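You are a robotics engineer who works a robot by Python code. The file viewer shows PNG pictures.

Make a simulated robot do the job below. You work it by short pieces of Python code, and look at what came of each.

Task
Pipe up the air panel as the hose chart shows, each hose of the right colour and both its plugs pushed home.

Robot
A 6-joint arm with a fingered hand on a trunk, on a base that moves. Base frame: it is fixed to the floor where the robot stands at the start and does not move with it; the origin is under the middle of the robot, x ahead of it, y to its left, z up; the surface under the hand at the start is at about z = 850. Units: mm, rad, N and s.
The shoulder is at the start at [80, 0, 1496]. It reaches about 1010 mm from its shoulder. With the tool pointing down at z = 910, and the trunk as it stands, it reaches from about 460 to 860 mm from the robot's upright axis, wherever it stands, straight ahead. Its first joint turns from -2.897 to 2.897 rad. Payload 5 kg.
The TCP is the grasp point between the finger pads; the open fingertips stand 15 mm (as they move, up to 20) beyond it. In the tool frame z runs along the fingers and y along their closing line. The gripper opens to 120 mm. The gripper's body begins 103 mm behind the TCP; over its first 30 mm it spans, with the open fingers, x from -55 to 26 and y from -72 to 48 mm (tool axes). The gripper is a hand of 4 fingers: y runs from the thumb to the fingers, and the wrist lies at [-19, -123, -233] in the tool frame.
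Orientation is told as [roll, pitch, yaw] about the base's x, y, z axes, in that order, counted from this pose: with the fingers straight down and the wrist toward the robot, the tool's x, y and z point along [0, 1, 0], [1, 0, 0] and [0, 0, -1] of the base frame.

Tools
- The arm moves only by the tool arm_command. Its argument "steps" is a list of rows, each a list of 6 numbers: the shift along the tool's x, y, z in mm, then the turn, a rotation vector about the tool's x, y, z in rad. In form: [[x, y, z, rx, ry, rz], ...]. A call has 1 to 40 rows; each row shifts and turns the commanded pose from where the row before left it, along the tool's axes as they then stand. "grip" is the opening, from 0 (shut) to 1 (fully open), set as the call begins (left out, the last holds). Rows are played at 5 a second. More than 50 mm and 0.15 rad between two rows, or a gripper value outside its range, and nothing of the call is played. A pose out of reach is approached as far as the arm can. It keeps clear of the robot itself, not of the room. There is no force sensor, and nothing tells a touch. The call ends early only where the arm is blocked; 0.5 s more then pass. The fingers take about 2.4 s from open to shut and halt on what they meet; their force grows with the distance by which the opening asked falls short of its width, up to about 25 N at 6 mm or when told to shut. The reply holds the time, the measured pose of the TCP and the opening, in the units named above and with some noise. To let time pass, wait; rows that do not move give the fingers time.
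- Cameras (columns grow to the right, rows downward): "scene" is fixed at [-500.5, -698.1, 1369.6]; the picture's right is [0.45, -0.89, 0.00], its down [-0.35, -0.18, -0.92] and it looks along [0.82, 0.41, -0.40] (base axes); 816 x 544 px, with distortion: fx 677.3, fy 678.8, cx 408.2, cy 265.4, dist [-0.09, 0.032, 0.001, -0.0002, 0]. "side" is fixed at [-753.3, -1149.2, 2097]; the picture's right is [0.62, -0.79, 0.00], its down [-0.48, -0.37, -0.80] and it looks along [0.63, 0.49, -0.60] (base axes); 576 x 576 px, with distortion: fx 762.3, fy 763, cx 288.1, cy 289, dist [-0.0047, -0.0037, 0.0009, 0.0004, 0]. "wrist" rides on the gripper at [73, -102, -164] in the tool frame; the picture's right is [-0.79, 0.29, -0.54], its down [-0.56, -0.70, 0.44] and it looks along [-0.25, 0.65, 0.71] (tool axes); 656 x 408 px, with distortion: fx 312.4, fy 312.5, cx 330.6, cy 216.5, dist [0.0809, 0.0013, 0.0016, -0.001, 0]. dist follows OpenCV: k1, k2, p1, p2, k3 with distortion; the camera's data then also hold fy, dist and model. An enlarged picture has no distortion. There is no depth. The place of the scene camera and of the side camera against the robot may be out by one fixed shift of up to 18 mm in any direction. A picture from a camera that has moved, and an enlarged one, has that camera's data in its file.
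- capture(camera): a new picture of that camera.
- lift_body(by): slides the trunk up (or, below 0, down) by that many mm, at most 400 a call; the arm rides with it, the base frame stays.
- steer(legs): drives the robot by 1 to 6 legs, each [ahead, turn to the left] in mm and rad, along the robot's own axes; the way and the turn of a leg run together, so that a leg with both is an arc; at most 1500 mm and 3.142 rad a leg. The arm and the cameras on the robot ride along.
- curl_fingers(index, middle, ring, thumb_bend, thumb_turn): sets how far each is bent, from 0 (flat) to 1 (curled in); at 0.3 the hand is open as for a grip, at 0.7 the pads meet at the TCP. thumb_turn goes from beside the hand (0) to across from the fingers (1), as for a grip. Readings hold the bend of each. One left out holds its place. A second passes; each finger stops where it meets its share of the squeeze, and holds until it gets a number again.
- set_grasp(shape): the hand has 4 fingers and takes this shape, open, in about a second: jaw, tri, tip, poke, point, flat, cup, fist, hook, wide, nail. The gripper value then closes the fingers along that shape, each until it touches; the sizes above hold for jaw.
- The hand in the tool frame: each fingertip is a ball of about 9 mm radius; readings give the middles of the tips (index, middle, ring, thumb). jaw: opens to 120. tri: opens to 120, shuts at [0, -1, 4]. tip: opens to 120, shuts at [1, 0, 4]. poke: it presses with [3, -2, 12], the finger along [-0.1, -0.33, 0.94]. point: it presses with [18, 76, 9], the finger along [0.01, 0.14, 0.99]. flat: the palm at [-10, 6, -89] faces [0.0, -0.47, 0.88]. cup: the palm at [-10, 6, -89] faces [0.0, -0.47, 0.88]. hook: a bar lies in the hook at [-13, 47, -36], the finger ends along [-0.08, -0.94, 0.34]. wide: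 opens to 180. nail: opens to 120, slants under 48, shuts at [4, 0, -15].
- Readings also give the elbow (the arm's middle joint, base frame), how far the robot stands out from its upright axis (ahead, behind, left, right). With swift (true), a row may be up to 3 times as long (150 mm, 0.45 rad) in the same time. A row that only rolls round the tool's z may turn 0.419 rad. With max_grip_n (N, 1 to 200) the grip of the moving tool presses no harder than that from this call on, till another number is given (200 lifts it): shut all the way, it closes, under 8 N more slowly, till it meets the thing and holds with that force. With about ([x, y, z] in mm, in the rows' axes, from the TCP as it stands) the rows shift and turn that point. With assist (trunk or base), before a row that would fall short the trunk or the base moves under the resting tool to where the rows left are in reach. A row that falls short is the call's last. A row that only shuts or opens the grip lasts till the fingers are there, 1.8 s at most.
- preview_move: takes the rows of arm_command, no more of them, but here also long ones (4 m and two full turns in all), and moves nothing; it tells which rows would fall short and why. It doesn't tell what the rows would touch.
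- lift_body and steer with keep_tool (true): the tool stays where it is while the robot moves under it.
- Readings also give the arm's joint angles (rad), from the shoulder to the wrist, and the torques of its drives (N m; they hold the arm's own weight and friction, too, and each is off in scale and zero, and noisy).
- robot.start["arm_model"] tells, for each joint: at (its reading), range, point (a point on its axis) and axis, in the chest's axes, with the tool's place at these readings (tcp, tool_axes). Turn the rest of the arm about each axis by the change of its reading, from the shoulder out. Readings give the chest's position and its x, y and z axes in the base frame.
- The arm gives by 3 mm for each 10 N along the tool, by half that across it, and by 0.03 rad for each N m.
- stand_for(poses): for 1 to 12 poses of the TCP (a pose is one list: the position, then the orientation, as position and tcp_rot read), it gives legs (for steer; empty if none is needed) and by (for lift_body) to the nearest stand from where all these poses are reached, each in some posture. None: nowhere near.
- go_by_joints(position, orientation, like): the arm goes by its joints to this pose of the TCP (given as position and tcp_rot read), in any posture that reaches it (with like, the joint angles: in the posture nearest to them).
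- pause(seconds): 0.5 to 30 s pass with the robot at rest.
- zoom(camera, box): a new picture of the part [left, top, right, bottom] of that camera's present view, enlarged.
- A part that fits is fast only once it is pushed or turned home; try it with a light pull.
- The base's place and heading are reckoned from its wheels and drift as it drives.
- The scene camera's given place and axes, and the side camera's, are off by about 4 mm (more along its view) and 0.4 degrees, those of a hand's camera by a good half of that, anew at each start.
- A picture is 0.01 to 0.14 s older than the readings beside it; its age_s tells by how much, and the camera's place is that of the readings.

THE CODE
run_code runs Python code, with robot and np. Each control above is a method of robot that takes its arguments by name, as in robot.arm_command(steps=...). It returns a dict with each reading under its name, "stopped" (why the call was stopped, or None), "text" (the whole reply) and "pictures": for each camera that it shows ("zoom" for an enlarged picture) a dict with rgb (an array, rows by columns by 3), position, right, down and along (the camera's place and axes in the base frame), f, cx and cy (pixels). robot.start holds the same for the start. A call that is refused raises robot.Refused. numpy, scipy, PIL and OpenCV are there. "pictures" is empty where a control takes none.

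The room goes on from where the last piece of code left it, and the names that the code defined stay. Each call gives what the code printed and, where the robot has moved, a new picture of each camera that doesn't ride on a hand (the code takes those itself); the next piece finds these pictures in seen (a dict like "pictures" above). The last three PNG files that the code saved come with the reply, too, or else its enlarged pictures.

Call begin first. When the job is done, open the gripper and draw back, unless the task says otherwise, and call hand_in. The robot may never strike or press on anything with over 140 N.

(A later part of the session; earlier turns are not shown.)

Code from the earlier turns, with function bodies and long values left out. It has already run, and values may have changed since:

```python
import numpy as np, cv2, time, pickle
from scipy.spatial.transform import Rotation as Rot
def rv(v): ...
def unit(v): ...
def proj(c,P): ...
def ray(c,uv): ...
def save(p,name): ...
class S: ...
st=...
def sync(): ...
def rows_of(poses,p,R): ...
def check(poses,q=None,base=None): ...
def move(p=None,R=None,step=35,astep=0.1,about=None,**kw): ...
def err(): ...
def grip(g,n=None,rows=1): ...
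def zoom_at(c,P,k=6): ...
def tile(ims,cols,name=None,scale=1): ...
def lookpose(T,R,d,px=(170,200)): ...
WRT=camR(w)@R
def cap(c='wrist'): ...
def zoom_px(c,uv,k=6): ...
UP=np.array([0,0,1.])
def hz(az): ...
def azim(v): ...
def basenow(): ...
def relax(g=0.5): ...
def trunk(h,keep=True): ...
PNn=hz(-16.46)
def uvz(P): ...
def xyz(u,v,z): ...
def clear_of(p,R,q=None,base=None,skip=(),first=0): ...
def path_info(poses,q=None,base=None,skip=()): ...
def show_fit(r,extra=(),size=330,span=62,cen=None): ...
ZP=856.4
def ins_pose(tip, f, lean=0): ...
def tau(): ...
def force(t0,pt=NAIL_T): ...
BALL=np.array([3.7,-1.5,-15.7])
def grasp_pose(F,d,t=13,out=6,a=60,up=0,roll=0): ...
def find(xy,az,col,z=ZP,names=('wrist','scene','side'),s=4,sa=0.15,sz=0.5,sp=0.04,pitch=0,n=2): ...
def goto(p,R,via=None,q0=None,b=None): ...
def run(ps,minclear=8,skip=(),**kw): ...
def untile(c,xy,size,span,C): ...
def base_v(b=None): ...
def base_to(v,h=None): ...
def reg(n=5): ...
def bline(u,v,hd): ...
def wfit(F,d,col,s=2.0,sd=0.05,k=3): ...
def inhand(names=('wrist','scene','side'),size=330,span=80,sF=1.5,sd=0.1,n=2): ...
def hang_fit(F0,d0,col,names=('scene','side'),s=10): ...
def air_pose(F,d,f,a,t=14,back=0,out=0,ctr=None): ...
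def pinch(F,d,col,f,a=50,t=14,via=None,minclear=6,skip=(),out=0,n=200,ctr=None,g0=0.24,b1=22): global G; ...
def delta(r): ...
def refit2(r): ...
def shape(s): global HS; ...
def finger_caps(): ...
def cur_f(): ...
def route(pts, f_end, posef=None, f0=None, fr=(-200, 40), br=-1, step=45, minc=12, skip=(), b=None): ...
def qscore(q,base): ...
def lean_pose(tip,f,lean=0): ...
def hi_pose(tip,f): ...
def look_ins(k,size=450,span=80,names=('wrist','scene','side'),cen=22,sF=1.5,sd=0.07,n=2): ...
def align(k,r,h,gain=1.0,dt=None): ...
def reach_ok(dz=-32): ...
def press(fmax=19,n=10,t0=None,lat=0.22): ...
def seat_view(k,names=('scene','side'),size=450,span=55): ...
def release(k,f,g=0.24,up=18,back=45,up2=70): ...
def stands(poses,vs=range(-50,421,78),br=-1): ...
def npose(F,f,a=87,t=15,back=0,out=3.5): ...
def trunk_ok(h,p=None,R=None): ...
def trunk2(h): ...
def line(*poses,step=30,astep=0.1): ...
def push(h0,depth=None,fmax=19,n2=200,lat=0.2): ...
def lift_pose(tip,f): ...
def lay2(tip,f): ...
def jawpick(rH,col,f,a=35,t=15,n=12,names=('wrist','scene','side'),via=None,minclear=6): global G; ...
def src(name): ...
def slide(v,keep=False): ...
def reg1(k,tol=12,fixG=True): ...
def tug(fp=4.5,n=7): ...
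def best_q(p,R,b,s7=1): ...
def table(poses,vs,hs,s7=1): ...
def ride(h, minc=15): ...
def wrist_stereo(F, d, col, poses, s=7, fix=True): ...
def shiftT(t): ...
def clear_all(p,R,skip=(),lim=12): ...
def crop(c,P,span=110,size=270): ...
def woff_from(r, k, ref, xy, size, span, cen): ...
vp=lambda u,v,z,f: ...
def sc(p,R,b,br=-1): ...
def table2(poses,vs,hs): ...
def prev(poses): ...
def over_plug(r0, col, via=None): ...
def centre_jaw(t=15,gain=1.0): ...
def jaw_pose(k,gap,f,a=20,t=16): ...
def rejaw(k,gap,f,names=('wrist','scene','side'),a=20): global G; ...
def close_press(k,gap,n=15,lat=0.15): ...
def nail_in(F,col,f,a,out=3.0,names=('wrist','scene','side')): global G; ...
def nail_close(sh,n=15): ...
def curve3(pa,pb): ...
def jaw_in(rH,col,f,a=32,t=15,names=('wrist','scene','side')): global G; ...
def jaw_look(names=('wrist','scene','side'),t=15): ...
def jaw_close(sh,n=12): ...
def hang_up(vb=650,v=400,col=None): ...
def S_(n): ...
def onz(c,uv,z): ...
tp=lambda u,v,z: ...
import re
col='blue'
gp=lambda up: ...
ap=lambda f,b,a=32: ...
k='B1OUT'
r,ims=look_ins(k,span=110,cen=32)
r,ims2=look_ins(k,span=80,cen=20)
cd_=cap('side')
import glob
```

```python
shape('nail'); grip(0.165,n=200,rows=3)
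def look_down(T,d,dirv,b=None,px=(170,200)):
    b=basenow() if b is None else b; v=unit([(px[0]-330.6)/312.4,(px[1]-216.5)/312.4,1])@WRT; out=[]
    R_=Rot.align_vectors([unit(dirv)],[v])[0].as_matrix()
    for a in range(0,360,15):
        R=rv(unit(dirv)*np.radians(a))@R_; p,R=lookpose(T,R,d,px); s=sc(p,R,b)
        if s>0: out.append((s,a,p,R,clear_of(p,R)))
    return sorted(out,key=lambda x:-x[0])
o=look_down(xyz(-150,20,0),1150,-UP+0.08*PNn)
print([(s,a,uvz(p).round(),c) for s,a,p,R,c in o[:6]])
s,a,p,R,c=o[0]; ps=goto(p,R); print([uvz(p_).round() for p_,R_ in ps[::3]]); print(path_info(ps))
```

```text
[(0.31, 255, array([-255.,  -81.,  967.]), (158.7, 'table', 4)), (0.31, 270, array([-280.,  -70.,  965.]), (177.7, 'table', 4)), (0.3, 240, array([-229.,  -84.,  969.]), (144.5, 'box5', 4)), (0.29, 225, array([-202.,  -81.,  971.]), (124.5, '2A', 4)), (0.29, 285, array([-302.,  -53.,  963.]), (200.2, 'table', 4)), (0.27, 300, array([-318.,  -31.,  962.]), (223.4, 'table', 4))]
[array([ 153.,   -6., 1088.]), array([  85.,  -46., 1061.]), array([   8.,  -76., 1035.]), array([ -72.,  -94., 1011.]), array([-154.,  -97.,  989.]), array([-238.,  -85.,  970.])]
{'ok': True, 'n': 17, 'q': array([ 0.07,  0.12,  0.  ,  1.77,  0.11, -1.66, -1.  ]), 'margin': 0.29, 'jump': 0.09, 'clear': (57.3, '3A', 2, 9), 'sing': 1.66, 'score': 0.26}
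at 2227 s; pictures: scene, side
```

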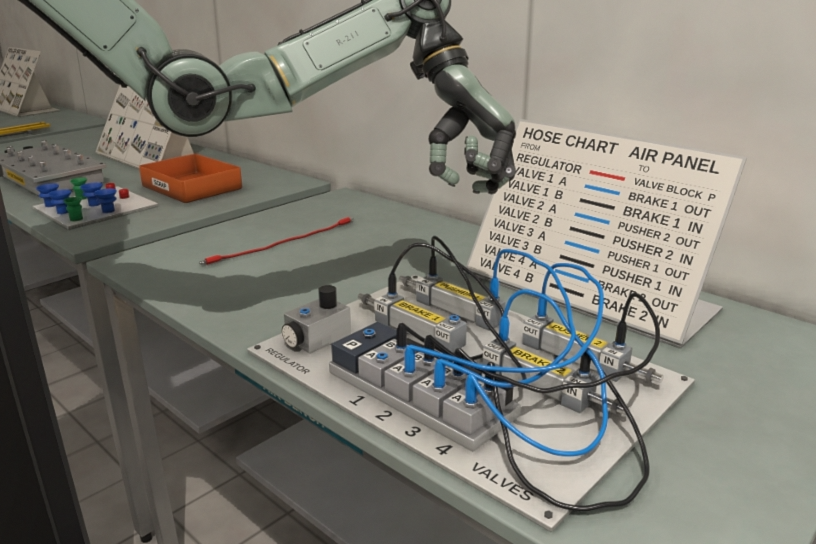

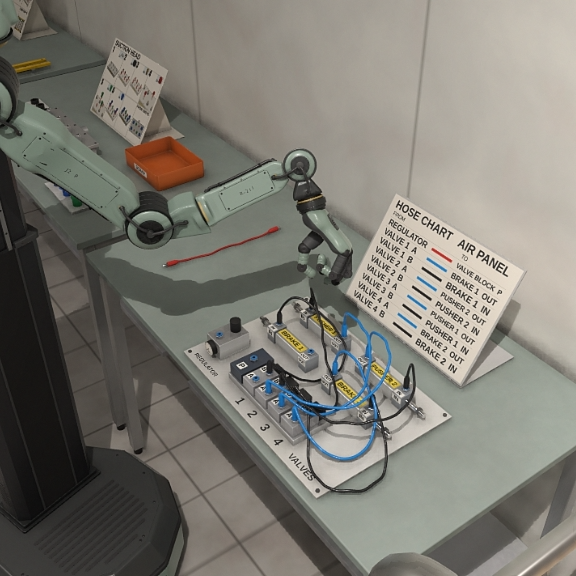

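```python
run(goto(p,R,via=[(p+[0,0,130]+60*PNn,R)]),40); robot.pause(seconds=0.5)
w=cap(); zw=zoom_px('wrist',proj(w,xyz(-150,20,0)),2); tile([w,zw],2,'a.png')
```

```text
{'ok': True, 'n': 19, 'q': array([ 0.07,  0.12,  0.  ,  1.77,  0.11, -1.66, -1.  ]), 'jump': 0.09, 'clear': (128.7, '3A', 2, 7), 'score': -0.03}
at 2231 s; pictures: scene, side, a.png
```

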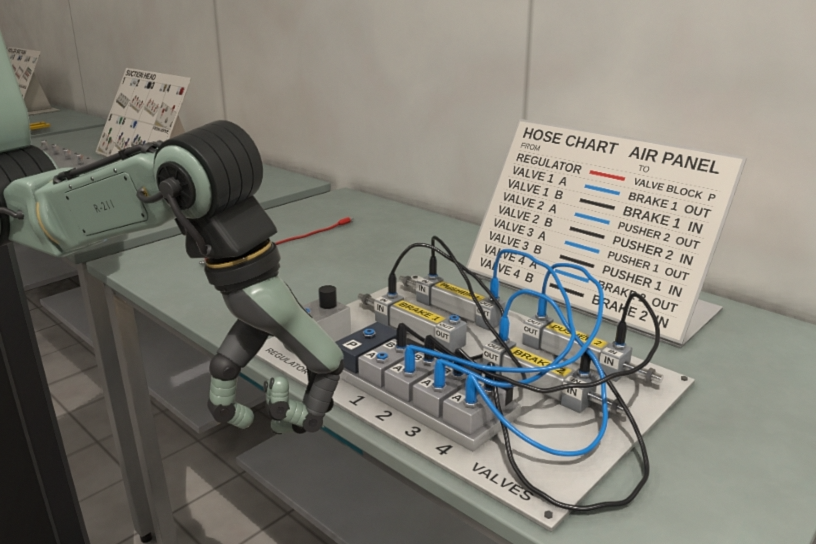

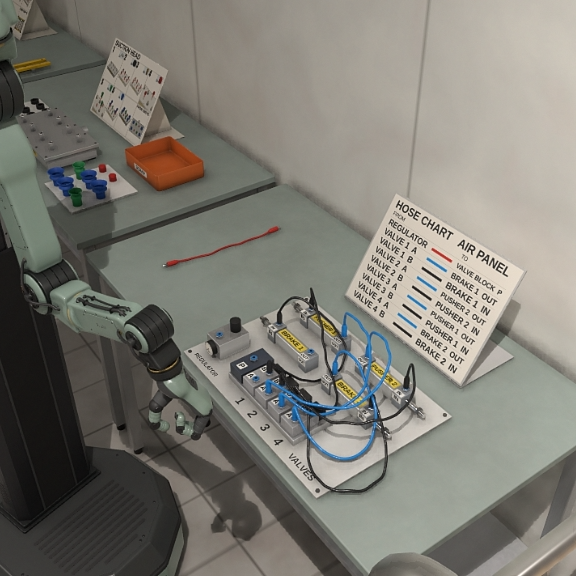

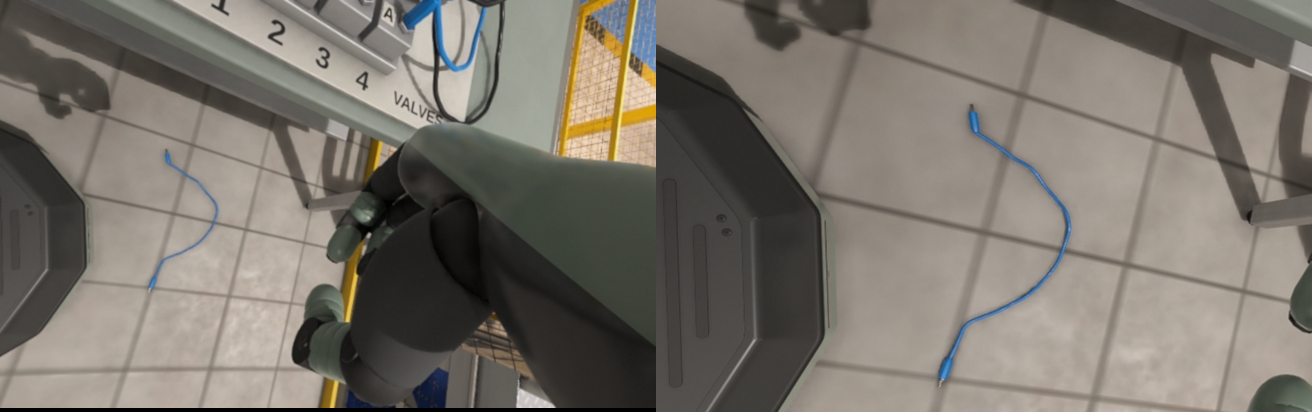

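```python
def onz(c,uv,z):
    d=ray(c,uv); return c['position']+d*(z-c['position'][2])/d[2]
za=zoom_px('wrist',(152,283),6); zb=zoom_px('wrist',(168,158),6); tile([za,zb],2,'a.png')
for nm,a_,b_ in (('stiff',(943-656,380),(948-656,358)),('free',(972-656,112),(976-656,132))):
    A=onz(zw,a_,6.4); B=onz(zw,b_,6.4); print(nm,A,uvz(A),azim(A-B))
print(uvz(onz(zw,(1070-656,222),3)))
```

```text
stiff [-220.06 -215.15    6.4 ] [-422.    -13.51    6.4 ] 165.25144824864097
free [ 199.61 -279.4     6.4 ] [-1.33 43.79  6.4 ] 6.920202861799919
[-137.07 -141.43    3.  ]
at 2231 s; pictures: a.png
```

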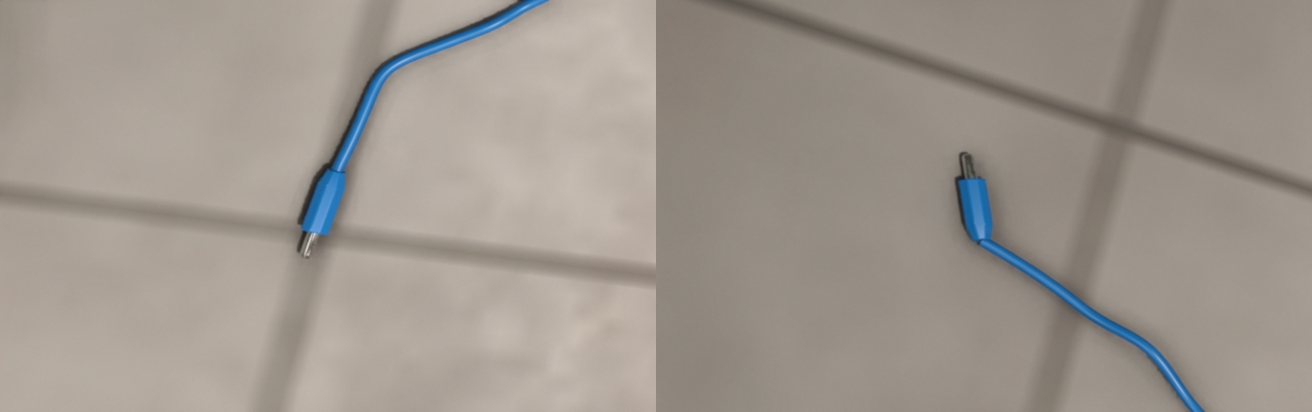

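```python
Pf=onz(za,(316,233),6.4); Ptl=onz(za,(335,170),6.4); azF=azim(Pf-Ptl); print(uvz(Pf),azF,np.linalg.norm(Pf-Ptl))
gp=lambda up:grasp_pose(Pf,hz(azF),15,2.9,90,up=up)
table2([gp(0),gp(100)],[430,480,530,580],[730,780,830,880])
gq=lambda up:grasp_pose(Pf-30*hz(azF),-hz(azF),15,2.9,90,up=up)
table2([gq(0),gq(100)],[430,480,530,580,640],[730,780,830,880])
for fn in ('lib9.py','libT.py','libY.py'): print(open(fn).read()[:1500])
```

```text
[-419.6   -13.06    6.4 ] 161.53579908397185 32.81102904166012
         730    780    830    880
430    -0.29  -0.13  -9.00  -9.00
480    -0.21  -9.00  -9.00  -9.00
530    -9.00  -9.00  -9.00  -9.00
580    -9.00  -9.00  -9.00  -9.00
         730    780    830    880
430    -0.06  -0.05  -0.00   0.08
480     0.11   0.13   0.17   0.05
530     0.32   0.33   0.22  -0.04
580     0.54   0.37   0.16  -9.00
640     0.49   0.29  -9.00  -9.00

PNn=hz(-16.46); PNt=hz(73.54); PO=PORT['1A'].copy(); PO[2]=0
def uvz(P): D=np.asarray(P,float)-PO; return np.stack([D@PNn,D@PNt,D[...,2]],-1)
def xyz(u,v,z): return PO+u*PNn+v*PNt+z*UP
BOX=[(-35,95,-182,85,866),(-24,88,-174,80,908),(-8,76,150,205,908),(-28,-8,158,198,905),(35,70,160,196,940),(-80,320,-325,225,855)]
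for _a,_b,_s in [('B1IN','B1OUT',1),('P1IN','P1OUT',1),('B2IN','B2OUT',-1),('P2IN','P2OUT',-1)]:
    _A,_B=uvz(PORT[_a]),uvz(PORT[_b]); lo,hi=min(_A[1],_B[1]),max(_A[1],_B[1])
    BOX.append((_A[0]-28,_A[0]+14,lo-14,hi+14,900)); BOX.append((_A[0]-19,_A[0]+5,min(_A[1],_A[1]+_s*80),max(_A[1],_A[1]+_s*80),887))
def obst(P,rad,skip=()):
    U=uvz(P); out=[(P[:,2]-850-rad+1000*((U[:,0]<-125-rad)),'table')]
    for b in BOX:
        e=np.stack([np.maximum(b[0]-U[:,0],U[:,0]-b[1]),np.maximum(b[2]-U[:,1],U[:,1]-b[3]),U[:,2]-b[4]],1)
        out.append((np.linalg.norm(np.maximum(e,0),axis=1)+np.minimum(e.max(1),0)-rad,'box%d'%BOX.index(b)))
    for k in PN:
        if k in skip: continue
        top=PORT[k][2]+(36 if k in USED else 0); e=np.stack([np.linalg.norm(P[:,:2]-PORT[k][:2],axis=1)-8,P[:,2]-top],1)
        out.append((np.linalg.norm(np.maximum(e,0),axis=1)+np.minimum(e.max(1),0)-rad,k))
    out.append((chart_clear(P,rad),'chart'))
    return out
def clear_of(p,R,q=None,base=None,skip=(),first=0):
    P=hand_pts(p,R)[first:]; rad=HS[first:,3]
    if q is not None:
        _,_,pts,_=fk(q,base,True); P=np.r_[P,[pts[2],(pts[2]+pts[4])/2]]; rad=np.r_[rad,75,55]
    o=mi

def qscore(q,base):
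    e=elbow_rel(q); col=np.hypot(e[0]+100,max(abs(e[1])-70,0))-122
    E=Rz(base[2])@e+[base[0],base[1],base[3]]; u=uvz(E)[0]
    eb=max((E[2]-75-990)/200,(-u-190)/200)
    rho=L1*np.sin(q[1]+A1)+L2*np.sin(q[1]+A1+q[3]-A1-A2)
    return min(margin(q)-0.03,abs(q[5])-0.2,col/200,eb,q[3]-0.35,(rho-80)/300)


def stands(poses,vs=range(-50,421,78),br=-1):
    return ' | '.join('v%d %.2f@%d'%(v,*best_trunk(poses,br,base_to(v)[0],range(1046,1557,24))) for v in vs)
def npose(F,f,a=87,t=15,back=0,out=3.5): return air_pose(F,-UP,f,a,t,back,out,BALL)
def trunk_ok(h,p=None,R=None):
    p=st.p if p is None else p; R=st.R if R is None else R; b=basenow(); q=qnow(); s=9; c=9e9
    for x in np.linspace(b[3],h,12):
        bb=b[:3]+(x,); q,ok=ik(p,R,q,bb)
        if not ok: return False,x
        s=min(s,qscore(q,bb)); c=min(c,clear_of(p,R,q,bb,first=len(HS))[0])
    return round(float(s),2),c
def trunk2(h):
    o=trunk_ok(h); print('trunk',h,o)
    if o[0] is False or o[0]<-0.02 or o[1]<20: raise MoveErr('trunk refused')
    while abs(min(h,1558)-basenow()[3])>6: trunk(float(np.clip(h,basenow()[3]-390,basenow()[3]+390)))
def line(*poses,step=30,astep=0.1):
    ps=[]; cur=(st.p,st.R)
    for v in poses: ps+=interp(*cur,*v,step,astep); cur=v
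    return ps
at 2231 s; pictures: none, as the robot has not moved
```

```python
H=760; slide(585); dz=basenow()[3]-H
p,R=gq(120); run(goto(p+[0,0,dz],R),40); print(uvz(st.p))
ride(H+150,40); robot.pause(seconds=0.5)
r=find(Pf[:2],azF,col,z=6.4,names=('wrist',),s=10,sa=0.1,n=3); print(uvz(r['F']))
w=cap(); tile([w]+show_fit(r,size=400,span=140),2,'a.png')
```

```text
[-34.4, 343.5, -1.697] None 
{'ok': True, 'n': 15, 'q': array([ 0.37,  0.05,  0.  ,  1.61,  0.05, -1.02, -0.08]), 'jump': 0.06, 'clear': (189.8, 'table', 4, 0), 'score': 0.35}
[-409.31  -12.64  912.4 ]
ride clear (224.6, 'table', 23)
found [-220.92 -213.86    6.76] az 158.3 pitch 0.5 [(165, 191)]
[-423.2   -12.51    6.76]
at 2246 s; pictures: scene, side, a.png
```

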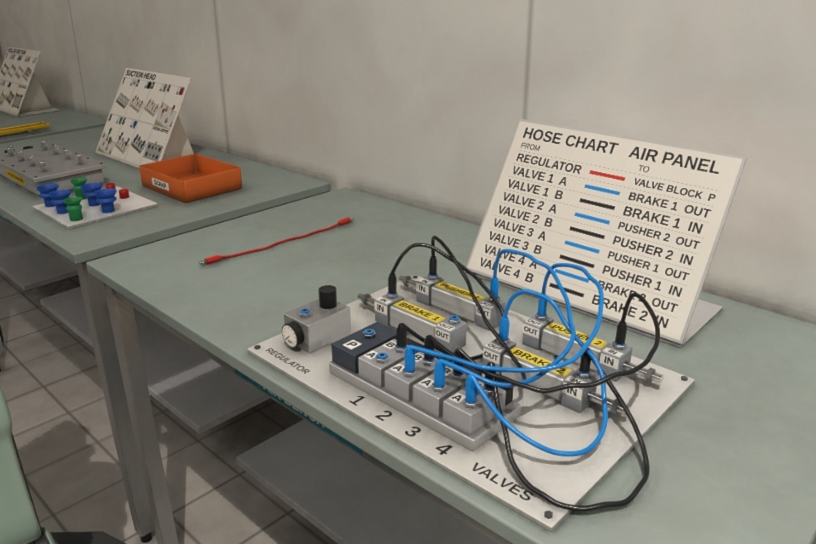

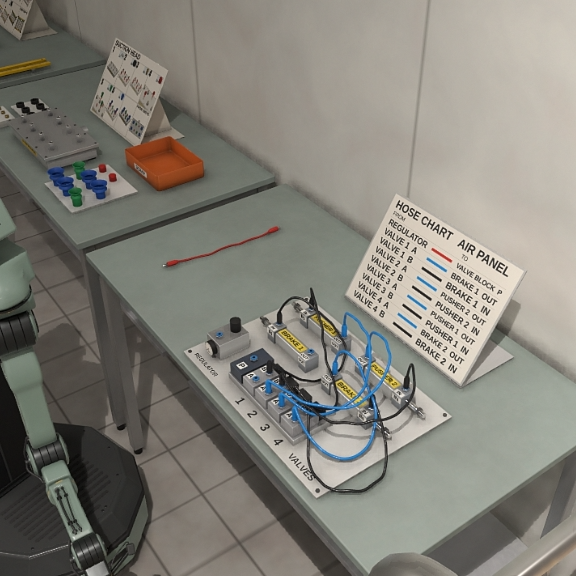

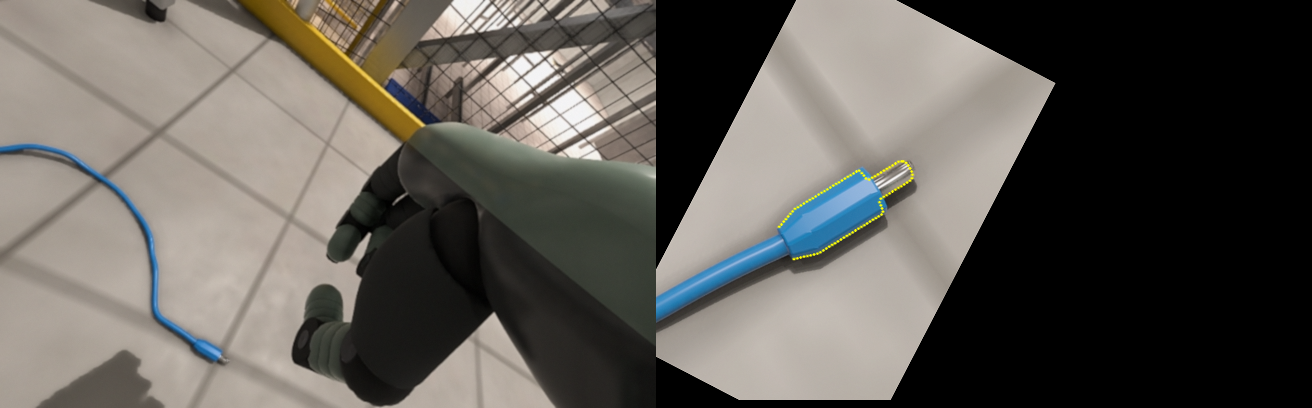

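```python
ride(H,40)
def gqf(r,up,t=15):
    d=hz(azim(r['d'])); F=r['F'].copy(); F[2]=6.4
    return grasp_pose(F-2*t*d,-d,t,2.9,90,up=up)
run(line(gqf(r,60))); r=find(r['F'][:2],azim(r['d']),col,z=6.4,names=('wrist',),s=4,sa=0.05,n=3); ims=show_fit(r,size=400,span=110)
run(line(gqf(r,24))); r=find(r['F'][:2],azim(r['d']),col,z=6.4,names=('wrist',),s=2.5,sa=0.05,n=3); ims+=show_fit(r,size=400,span=110); tile(ims,2,'a.png')
G=dict(F=BALL+[0,-1,0]+[-15,0,1.5],d=np.array([-1.,0,0]),col=col)
for pt_ in [(-300,150,1050),(-200,300,1120),(-60,380,1120),(150,400,1100),(330,400,1000),(330,360,930),(100,340,920),(-100,330,890),(-215,330,850)]:
    print(pt_,[[sc(*vp(*pt_,f_),base_to(v_,1556)[0]) for f_ in (-20,10,40,70)] for v_ in (585,700)])
```

```text
ride clear (226.9, 'table', 23)
{'ok': True, 'n': 3, 'q': array([ 0.35,  0.07,  0.  ,  1.41,  0.  , -0.83, -0.  ]), 'jump': 0.08, 'clear': (223.5, 'table', 17, 2), 'score': 0.56}
found [-216.37 -213.22    6.59] az 157.3 pitch -0.4 [(95, 120)]
{'ok': True, 'n': 2, 'q': array([ 0.34,  0.09,  0.  ,  1.27, -0.03, -0.71,  0.05]), 'jump': 0.07, 'clear': (217.7, 'table', 17, 1), 'score': 0.51}
Traceback (most recent call last):
  File "code385", line 6, in <module>
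    run(line(gqf(r,24))); r=find(r['F'][:2],azim(r['d']),col,z=6.4,names=('wrist',),s=2.5,sa=0.05,n=3); ims+=show_fit(r,size=400,span=110); tile(ims,2,'a.png')
    ~~~^^^^^^^^^^^^^^^^^
MoveErr: would fall short: row 1, 2 (row 1: the arm would meet the robot's body; short by 13.0 mm and 0.0 rad; the last pose is in reach with the trunk moved by 50.0 mm; with assist the robot looks for a place from which the rows are in reach)
fingertips at the last pose, as now bent (base frame): [[-271.0, -226.0, 31.0], [-273.0, -198.0, 72.0], [-291.0, -184.0, 83.0], [-254.0, -191.0, 33.0]]
at 2249 s; pictures: scene, side, 4201_zoom.png
```

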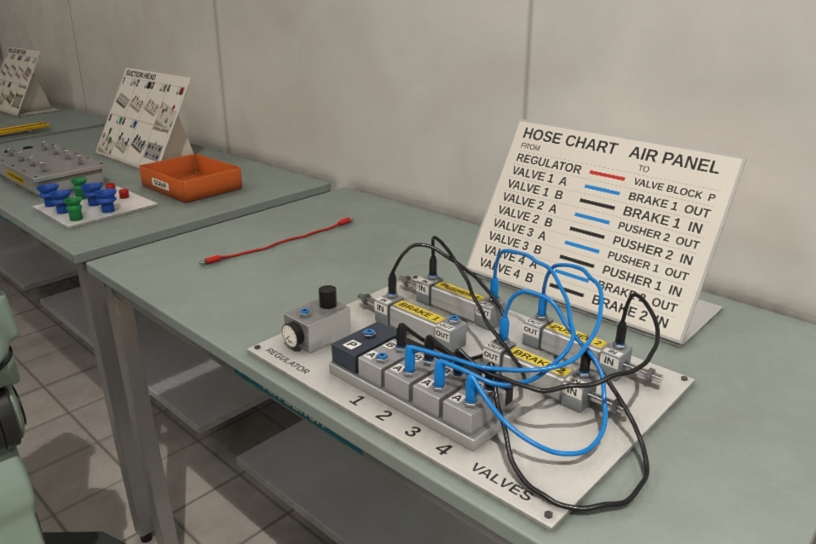

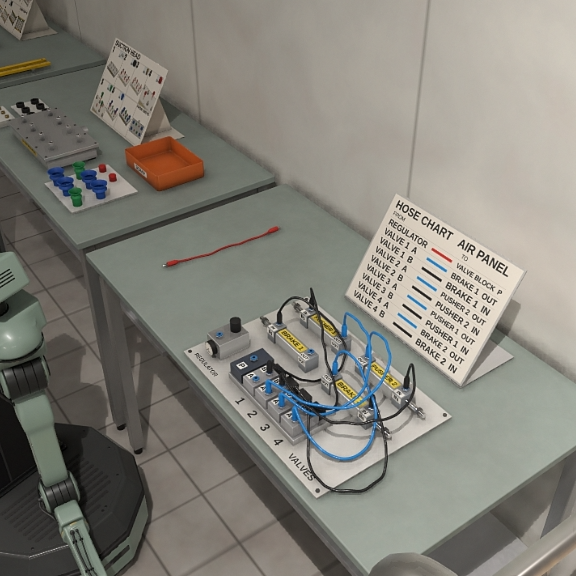

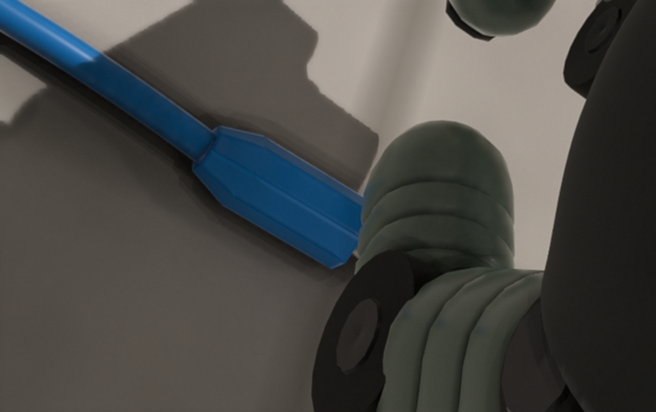

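```python
trunk(812); S_('prev'); S_('check')
print(sc(*gqf(r,-5),basenow()))
try: check(rows_of(line(gqf(r,24),gqf(r,-6),step=10))); print('ok')
except Exception as e: print(e)
```

```text
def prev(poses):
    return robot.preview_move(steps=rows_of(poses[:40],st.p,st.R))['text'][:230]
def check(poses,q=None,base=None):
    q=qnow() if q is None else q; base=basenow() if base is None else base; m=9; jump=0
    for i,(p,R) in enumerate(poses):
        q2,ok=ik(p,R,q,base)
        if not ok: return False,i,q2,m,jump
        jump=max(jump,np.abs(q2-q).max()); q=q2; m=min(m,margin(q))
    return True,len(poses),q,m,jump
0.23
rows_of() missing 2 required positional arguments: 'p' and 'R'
at 2250 s; pictures: scene, side
```

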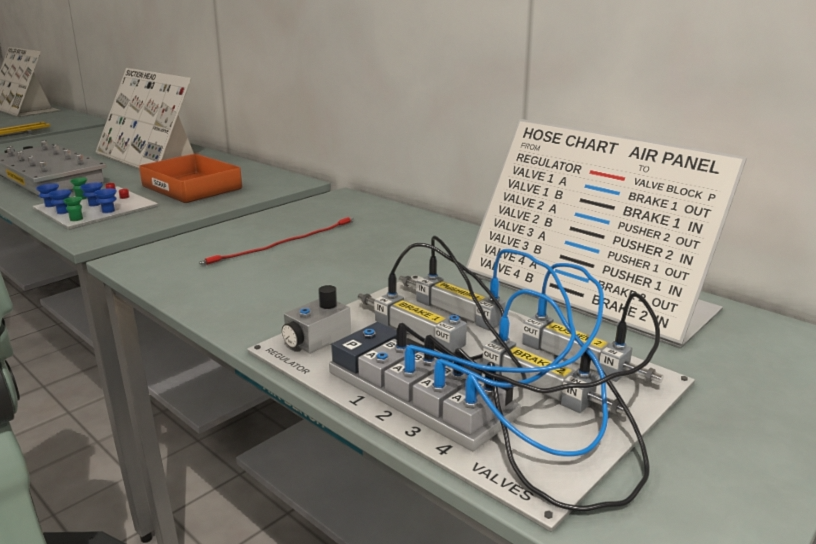

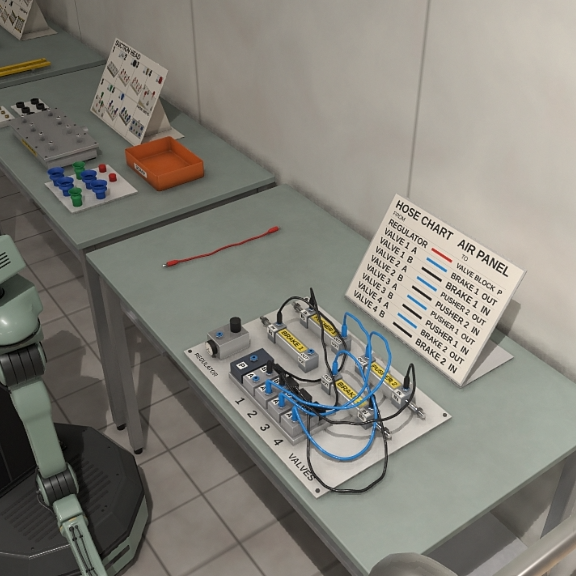

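```python
print(prev(line(gqf(r,24),gqf(r,-6),step=10)))
run(line(gqf(r,24))); r=find(r['F'][:2],azim(r['d']),col,z=6.4,names=('wrist',),s=2.5,sa=0.05,n=3); ims+=show_fit(r,size=400,span=110); tile(ims,2,'a.png')
G=dict(F=BALL+[0,-1,0]+[-15,0,1.5],d=np.array([-1.,0,0]),col=col)
for pt_ in [(-300,150,1050),(-200,300,1120),(-60,380,1120),(150,400,1100),(330,400,1000),(330,360,930),(100,340,920),(-100,330,890),(-215,330,850)]:
    print(pt_,[[sc(*vp(*pt_,f_),base_to(v_,1556)[0]) for f_ in (-20,10,40,70)] for v_ in (585,700)])
```

```text
every row is in reach
fingertips at the last pose, as now bent (base frame): [[-271.0, -226.0, 1.0], [-273.0, -199.0, 42.0], [-290.0, -185.0, 53.0], [-253.0, -191.0, 3.0]]
{'ok': True, 'n': 2, 'q': array([ 0.34,  0.14,  0.  ,  1.05, -0.04, -0.55,  0.06]), 'jump': 0.08, 'clear': (217.7, 'table', 17, 1), 'score': 0.35}
found [-217.44 -215.02    6.67] az 159.6 pitch 0.4 [(77, 92)]
(-300, 150, 1050) [[-0.03, -0.07, 0.13, 0.01], [0.54, 0.52, 0.37, 0.11]]
(-200, 300, 1120) [[0.01, -0.21, -0.36, -0.13], [0.17, 0.13, 0.15, 0.04]]
(-60, 380, 1120) [[-0.15, 0.11, 0.05, 0.05], [0.02, 0.24, 0.23, 0.24]]
(150, 400, 1100) [[0.02, 0.24, 0.42, 0.46], [0.19, 0.39, 0.52, 0.5]]
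(330, 400, 1000) [[-9, 0.09, 0.58, 0.68], [-9, -9, 0.1, 0.2]]
(330, 360, 930) [[-9, -9, 0.16, 0.31], [-9, -9, -9, -9]]
(100, 340, 920) [[0.43, 0.48, 0.43, 0.45], [0.63, 0.57, 0.56, 0.55]]
(-100, 330, 890) [[0.21, 0.05, -0.13, -0.17], [0.39, 0.22, 0.16, 0.29]]
(-215, 330, 850) [[-0.03, -0.21, -0.61, -0.48], [0.06, -0.13, -0.14, 0.08]]
at 2251 s; pictures: scene, side, a.png
```

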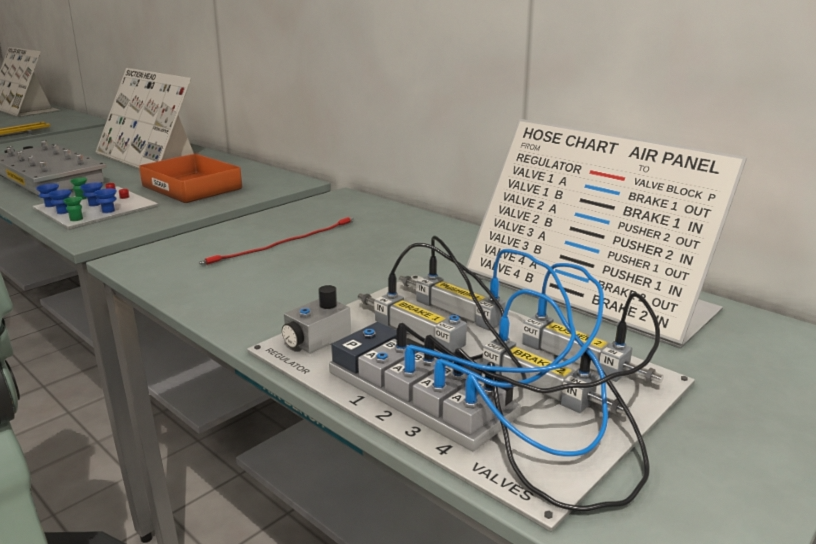

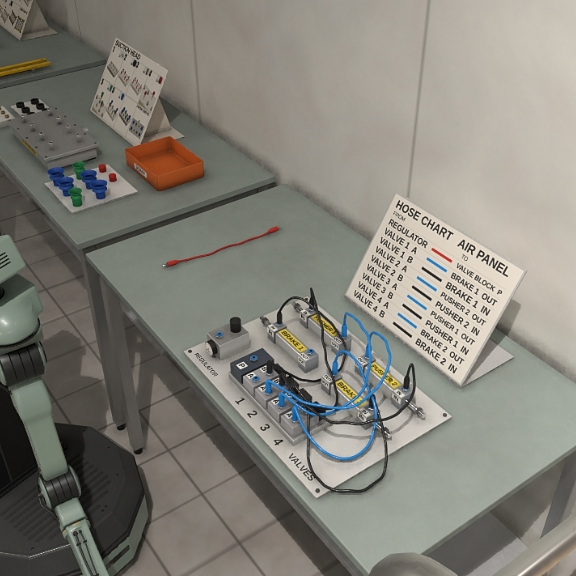

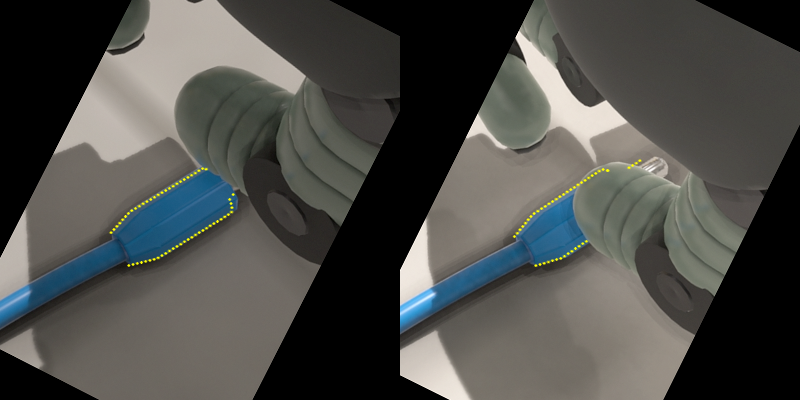

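```python
relax(0.6); move(*gqf(r,14),step=8); relax(0.5); move(*gqf(r,8),step=5); relax(0.4); t0=tau()
for up in (5,3.5,2,0.5,-0.7,-1.7,-2.7,-3.7,-4.7,-5.7):
    move(*gqf(r,up),step=3); f_=force(t0)
    if f_[2]>3.0: break
print('touch at',up,err()[:3],f_)
grip(0,n=5,rows=10); w1=st.r['gripper_width']; grip(0,n=200,rows=5); print('width',w1,st.r['gripper_width'],st.r['fingertips'])
move(st.p+[0,0,28],step=7)
ims=inhand(names=('wrist',),sd=0.08,sF=1.5,size=500); print(G['F'],G['d'],G['F']-15*G['d']); tile(ims,1,'a.png')
```

```text
touch at 0.5 [0.13 0.59 0.5 ] [-0.73  2.77  5.83]
width 9.3 6.8 [[5.2, 10.9, -14.6], [-11.5, -2.6, -69.2], [-33.0, -4.0, -76.5], [1.8, -13.8, -19.1]]
G [-12.22   1.42 -16.86] a -92.4 yaw 6.4 [(74, 75)] w 6.8
[-12.22   1.42 -16.86] [-0.99  0.11 -0.04] [  2.67  -0.24 -16.24]
at 2260 s; pictures: scene, side, a.png
```

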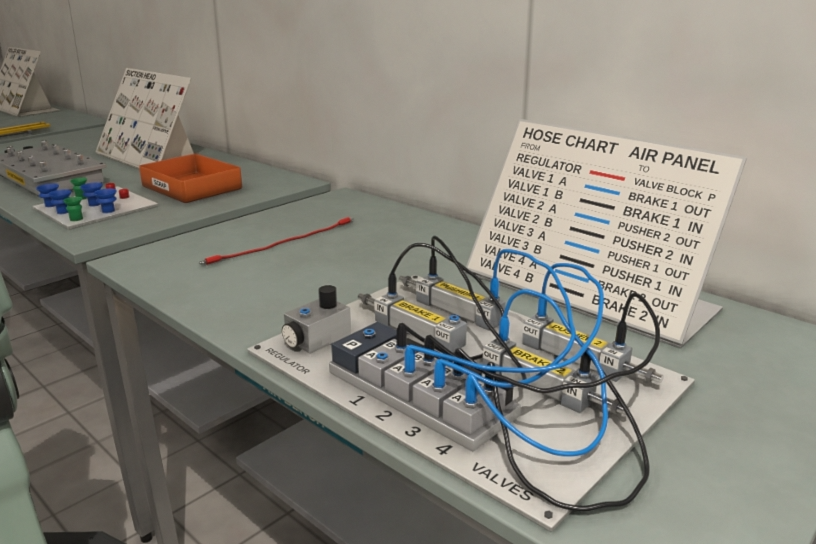

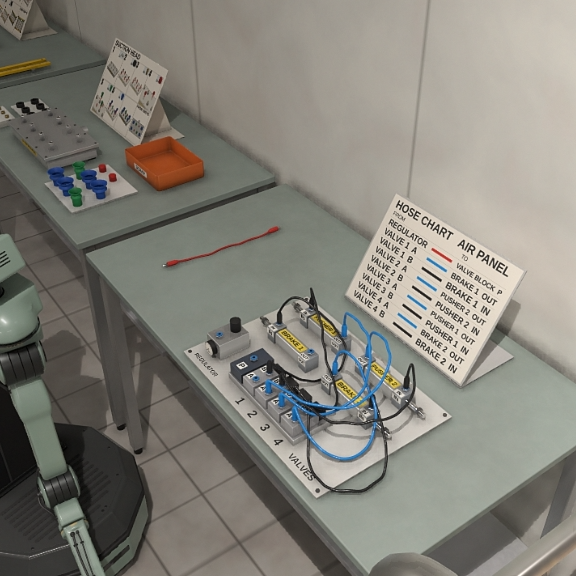

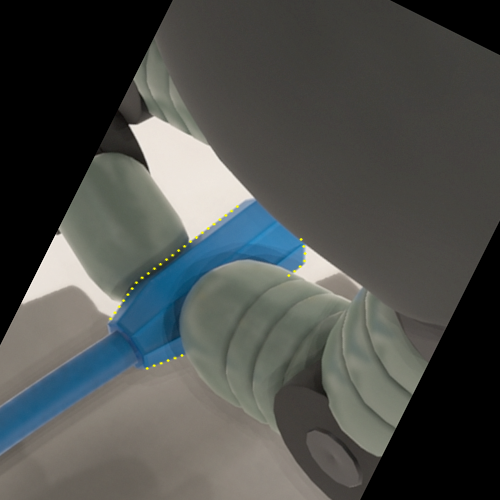

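```python
G['d']=np.array([-1.,0,0]); G['F']=np.array([-12.,-1,-15])
move(st.p+[0,0,100],step=25); ride(1556,40); print(uvz(st.p),st.r['gripper_width'])
vpose=lambda tip,f:ins_pose(tip,f,90)
f0=azim(st.R@G['d'])-180; print(f0)
w=cap(); save(zoom_at('wrist',st.p,2),'a.png')
```

```text
ride clear (222.2, 'table', 17)
[-407.03  -13.19  865.6 ] 5.8
-20.24675103582939
at 2273 s; pictures: scene, side, a.png
```

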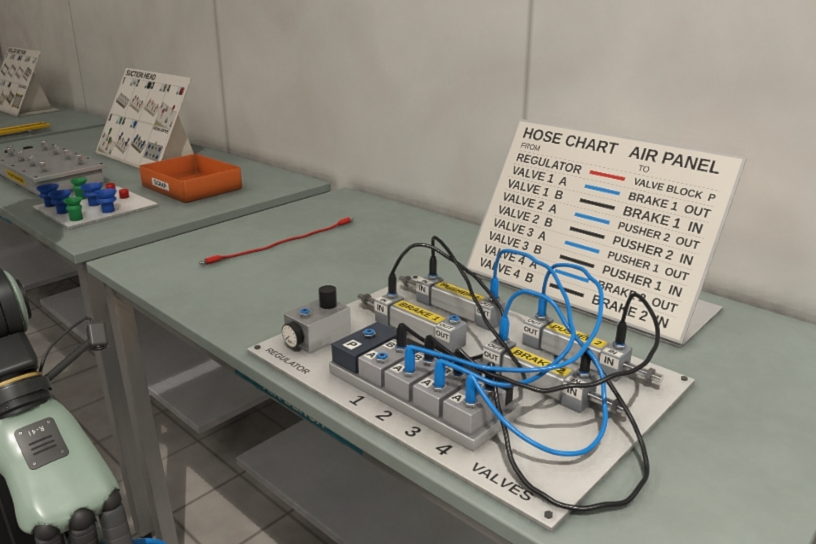

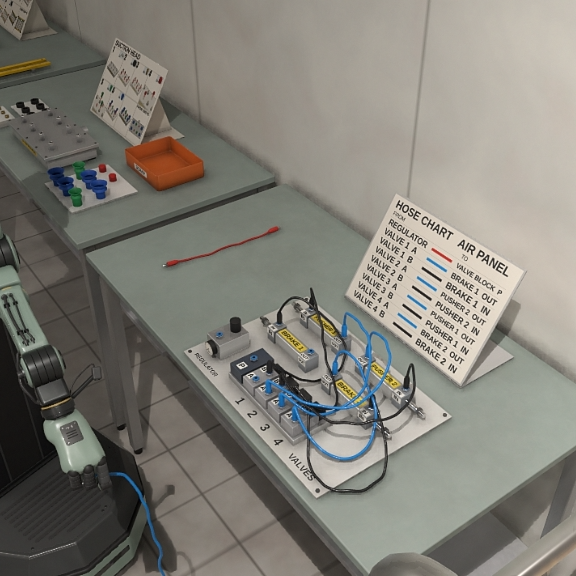

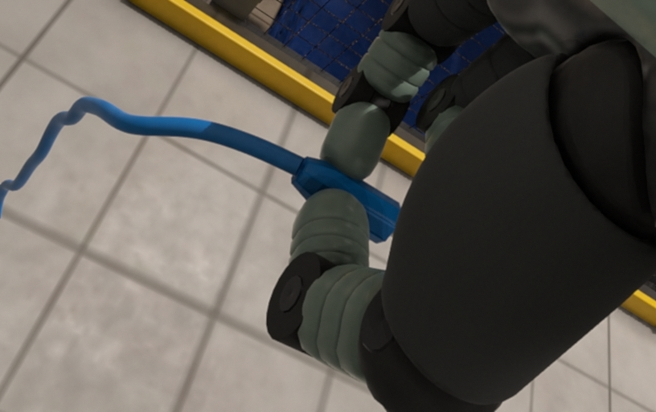

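```python
slide(690); sync(); print(uvz(st.p))
ps=route([xyz(-380,130,1000),xyz(-260,250,1100),xyz(-130,320,1120),xyz(50,350,1120),xyz(250,370,1120)],50,vpose,f0=f0,fr=(-70,130)); run(ps); print(st.r['gripper_width'])
```

```text
[-18.6, 452.6, -1.701] None 
[-437.01   88.66  866.5 ]
route f [-20, -30, -30, -30, -30, -30, -30, -30, -30, -30, -20, -20, -10, 0, 10, 10, 10, 10, 10, 10, 20, 30, 40, 50] min 0.20
{'ok': True, 'n': 46, 'q': array([-0.98,  0.58,  0.  ,  1.41, -0.05, -1.34,  0.08]), 'jump': 0.16, 'clear': (182.7, 'chart', 7, 45), 'score': 0.2}
5.1
at 2288 s; pictures: scene, side
```

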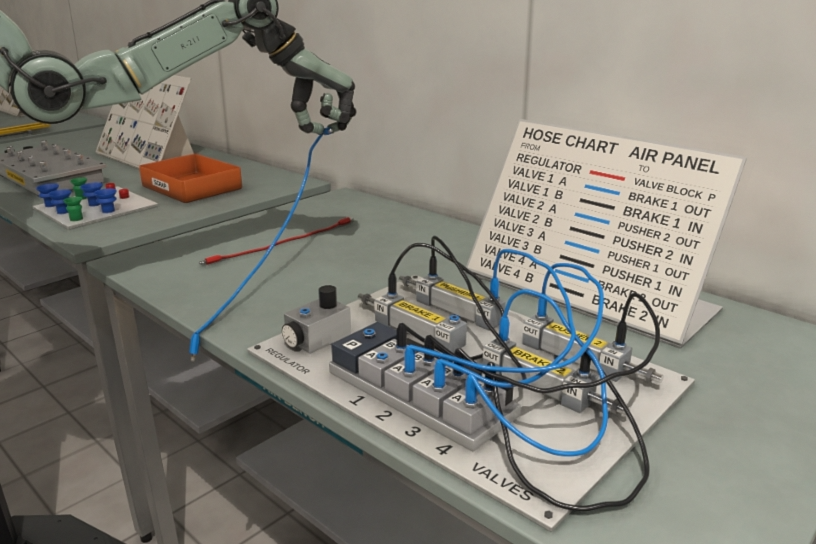

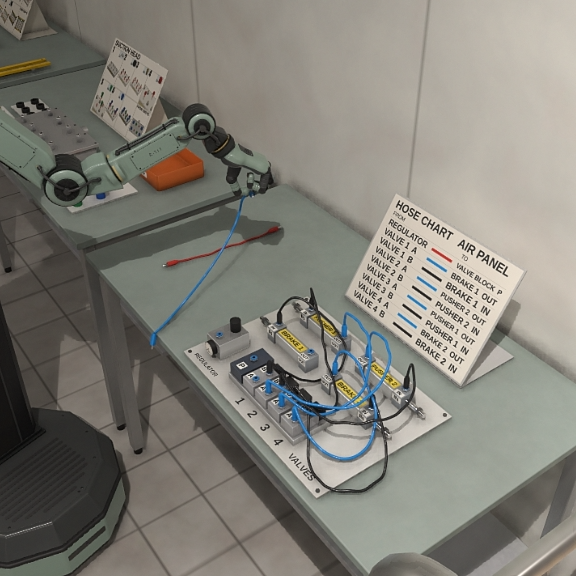

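```python
print([[sc(*vp(u_,410,z_,f_),basenow()) for f_ in (50,80,110)] for u_,z_ in ((320,1150),(370,1150),(340,1200))])
ps=route([xyz(350,410,1165)],80,vpose,f0=50,fr=(-70,130)); run(ps); print(st.r['gripper_width'])
save(zoom_at('scene',st.p,3),'a.png')
```

```text
[[0.69, 0.65, 0.53], [0.5, 0.47, -9], [0.63, 0.6, 0.48]]
route f [50, 60, 70, 80] min 0.25
{'ok': True, 'n': 6, 'q': array([-1.  ,  0.87,  0.  ,  1.  ,  0.26, -1.27, -0.43]), 'jump': 0.09, 'clear': (172.0, 'chart', 12, 1), 'score': 0.65}
5.1
at 2290 s; pictures: scene, side, a.png
```

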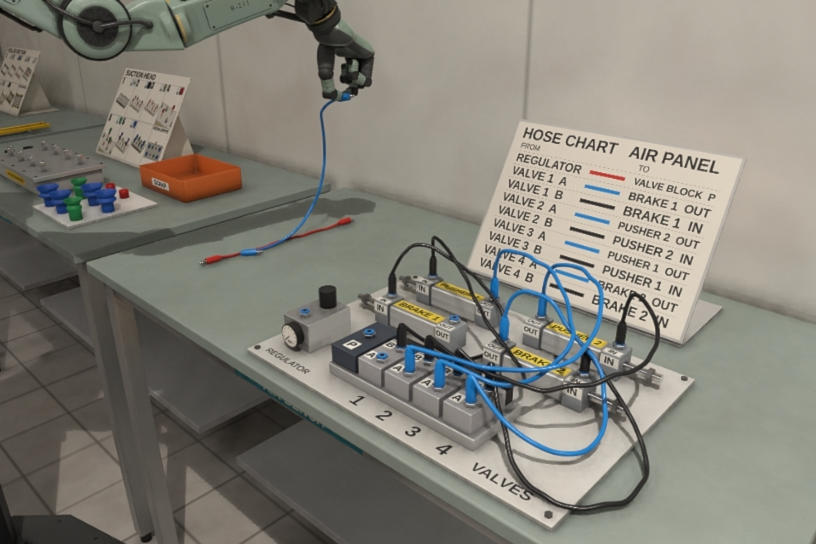

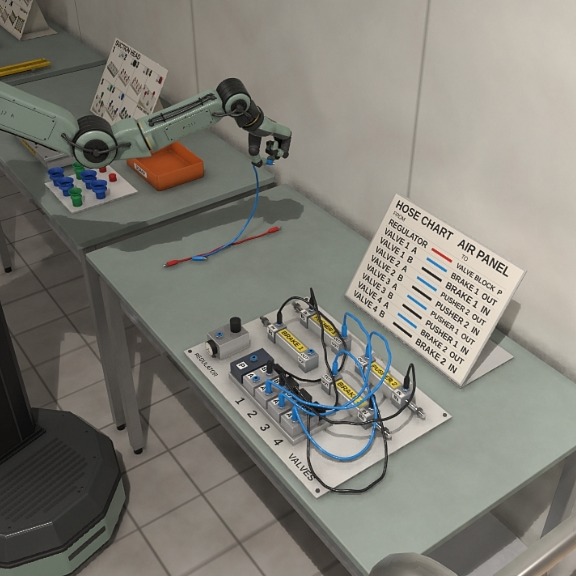

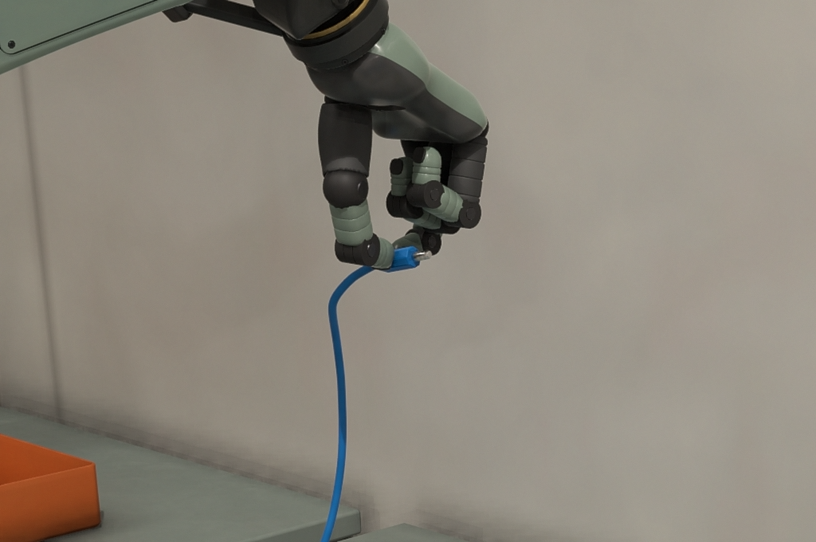

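```python
ps=route([xyz(240,370,1040),xyz(100,360,950),xyz(0,370,900),xyz(-40,380,885)],0,vpose,f0=80,fr=(-70,130)); run(ps); print(st.r['gripper_width'])
relax(0.5); t0=tau()
for z in (872,866,863,861,859.5,858,856.5):
    move(*vp(-40,380,z,0),step=7); f_=force(t0)
    if f_[2]>2.5: break
print(z,f_); grip(0.2,n=200,rows=6); move(st.p+[0,0,25],step=8); move(st.p+[0,0,130],step=30)
```

```text
route f [80, 70, 60, 50, 40, 30, 20, 10, 0, 0, 0, 0, 0] min 0.25
{'ok': True, 'n': 24, 'q': array([-0.99, -0.04,  0.  ,  1.59, -0.56, -1.2 ,  1.08]), 'jump': 0.1, 'clear': (25.5, 'table', 0, 23), 'score': 0.35}
5.1
859.5 [-0.36 -0.24  4.41]
at 2303 s; pictures: scene, side
```

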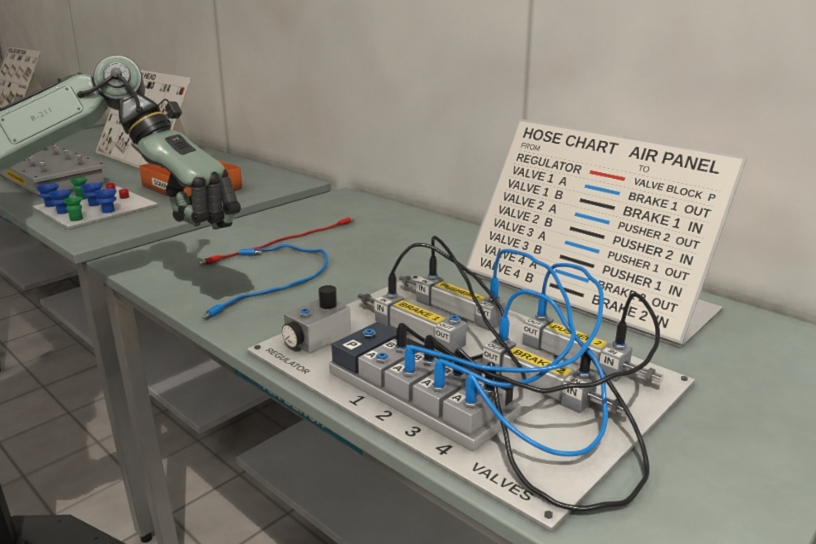

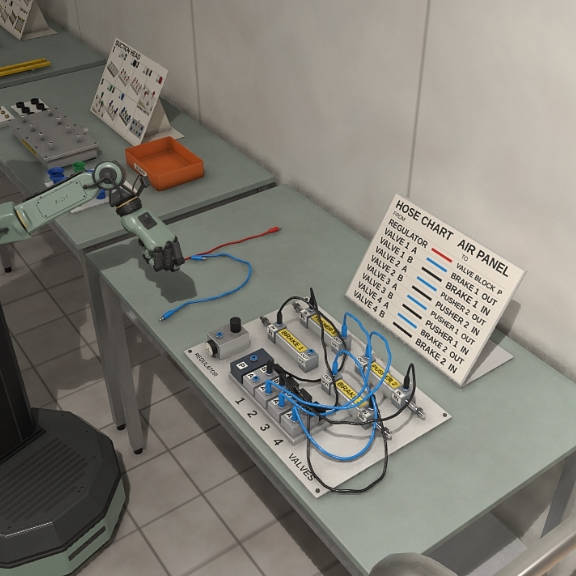

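```python
z1=zoom_px('scene',(214,311),6); save(z1,'a.png')
cs_=cap('scene'); Pf=onz(cs_,(208,314.5),ZP); Ptl=onz(cs_,(222,306),ZP); print(uvz(Pf),azim(Pf-Ptl))
r0=find(Pf[:2],azim(Pf-Ptl),col,names=('scene','side'),s=5,sa=0.1,sp=0.12,n=3); print(uvz(r0['F']))
tile(show_fit(r0,size=400,span=100),2,'a.png')
run(line((st.p+[0,0,170]-40*PNn,st.R)))
```

```text
[-38.69 377.63 856.4 ] -179.77246148178523
found [259.74  50.23 856.99] az 178.2 pitch -1.3 [(150, 154), (154, 156)]
[-37.06 376.95 856.99]
{'ok': True, 'n': 6, 'q': array([-0.95,  0.11,  0.  ,  2.37, -0.56, -2.  ,  0.56]), 'jump': 0.08, 'clear': (183.3, 'table', 0, 0), 'score': -0.02}
at 2305 s; pictures: scene, side, a.png
```

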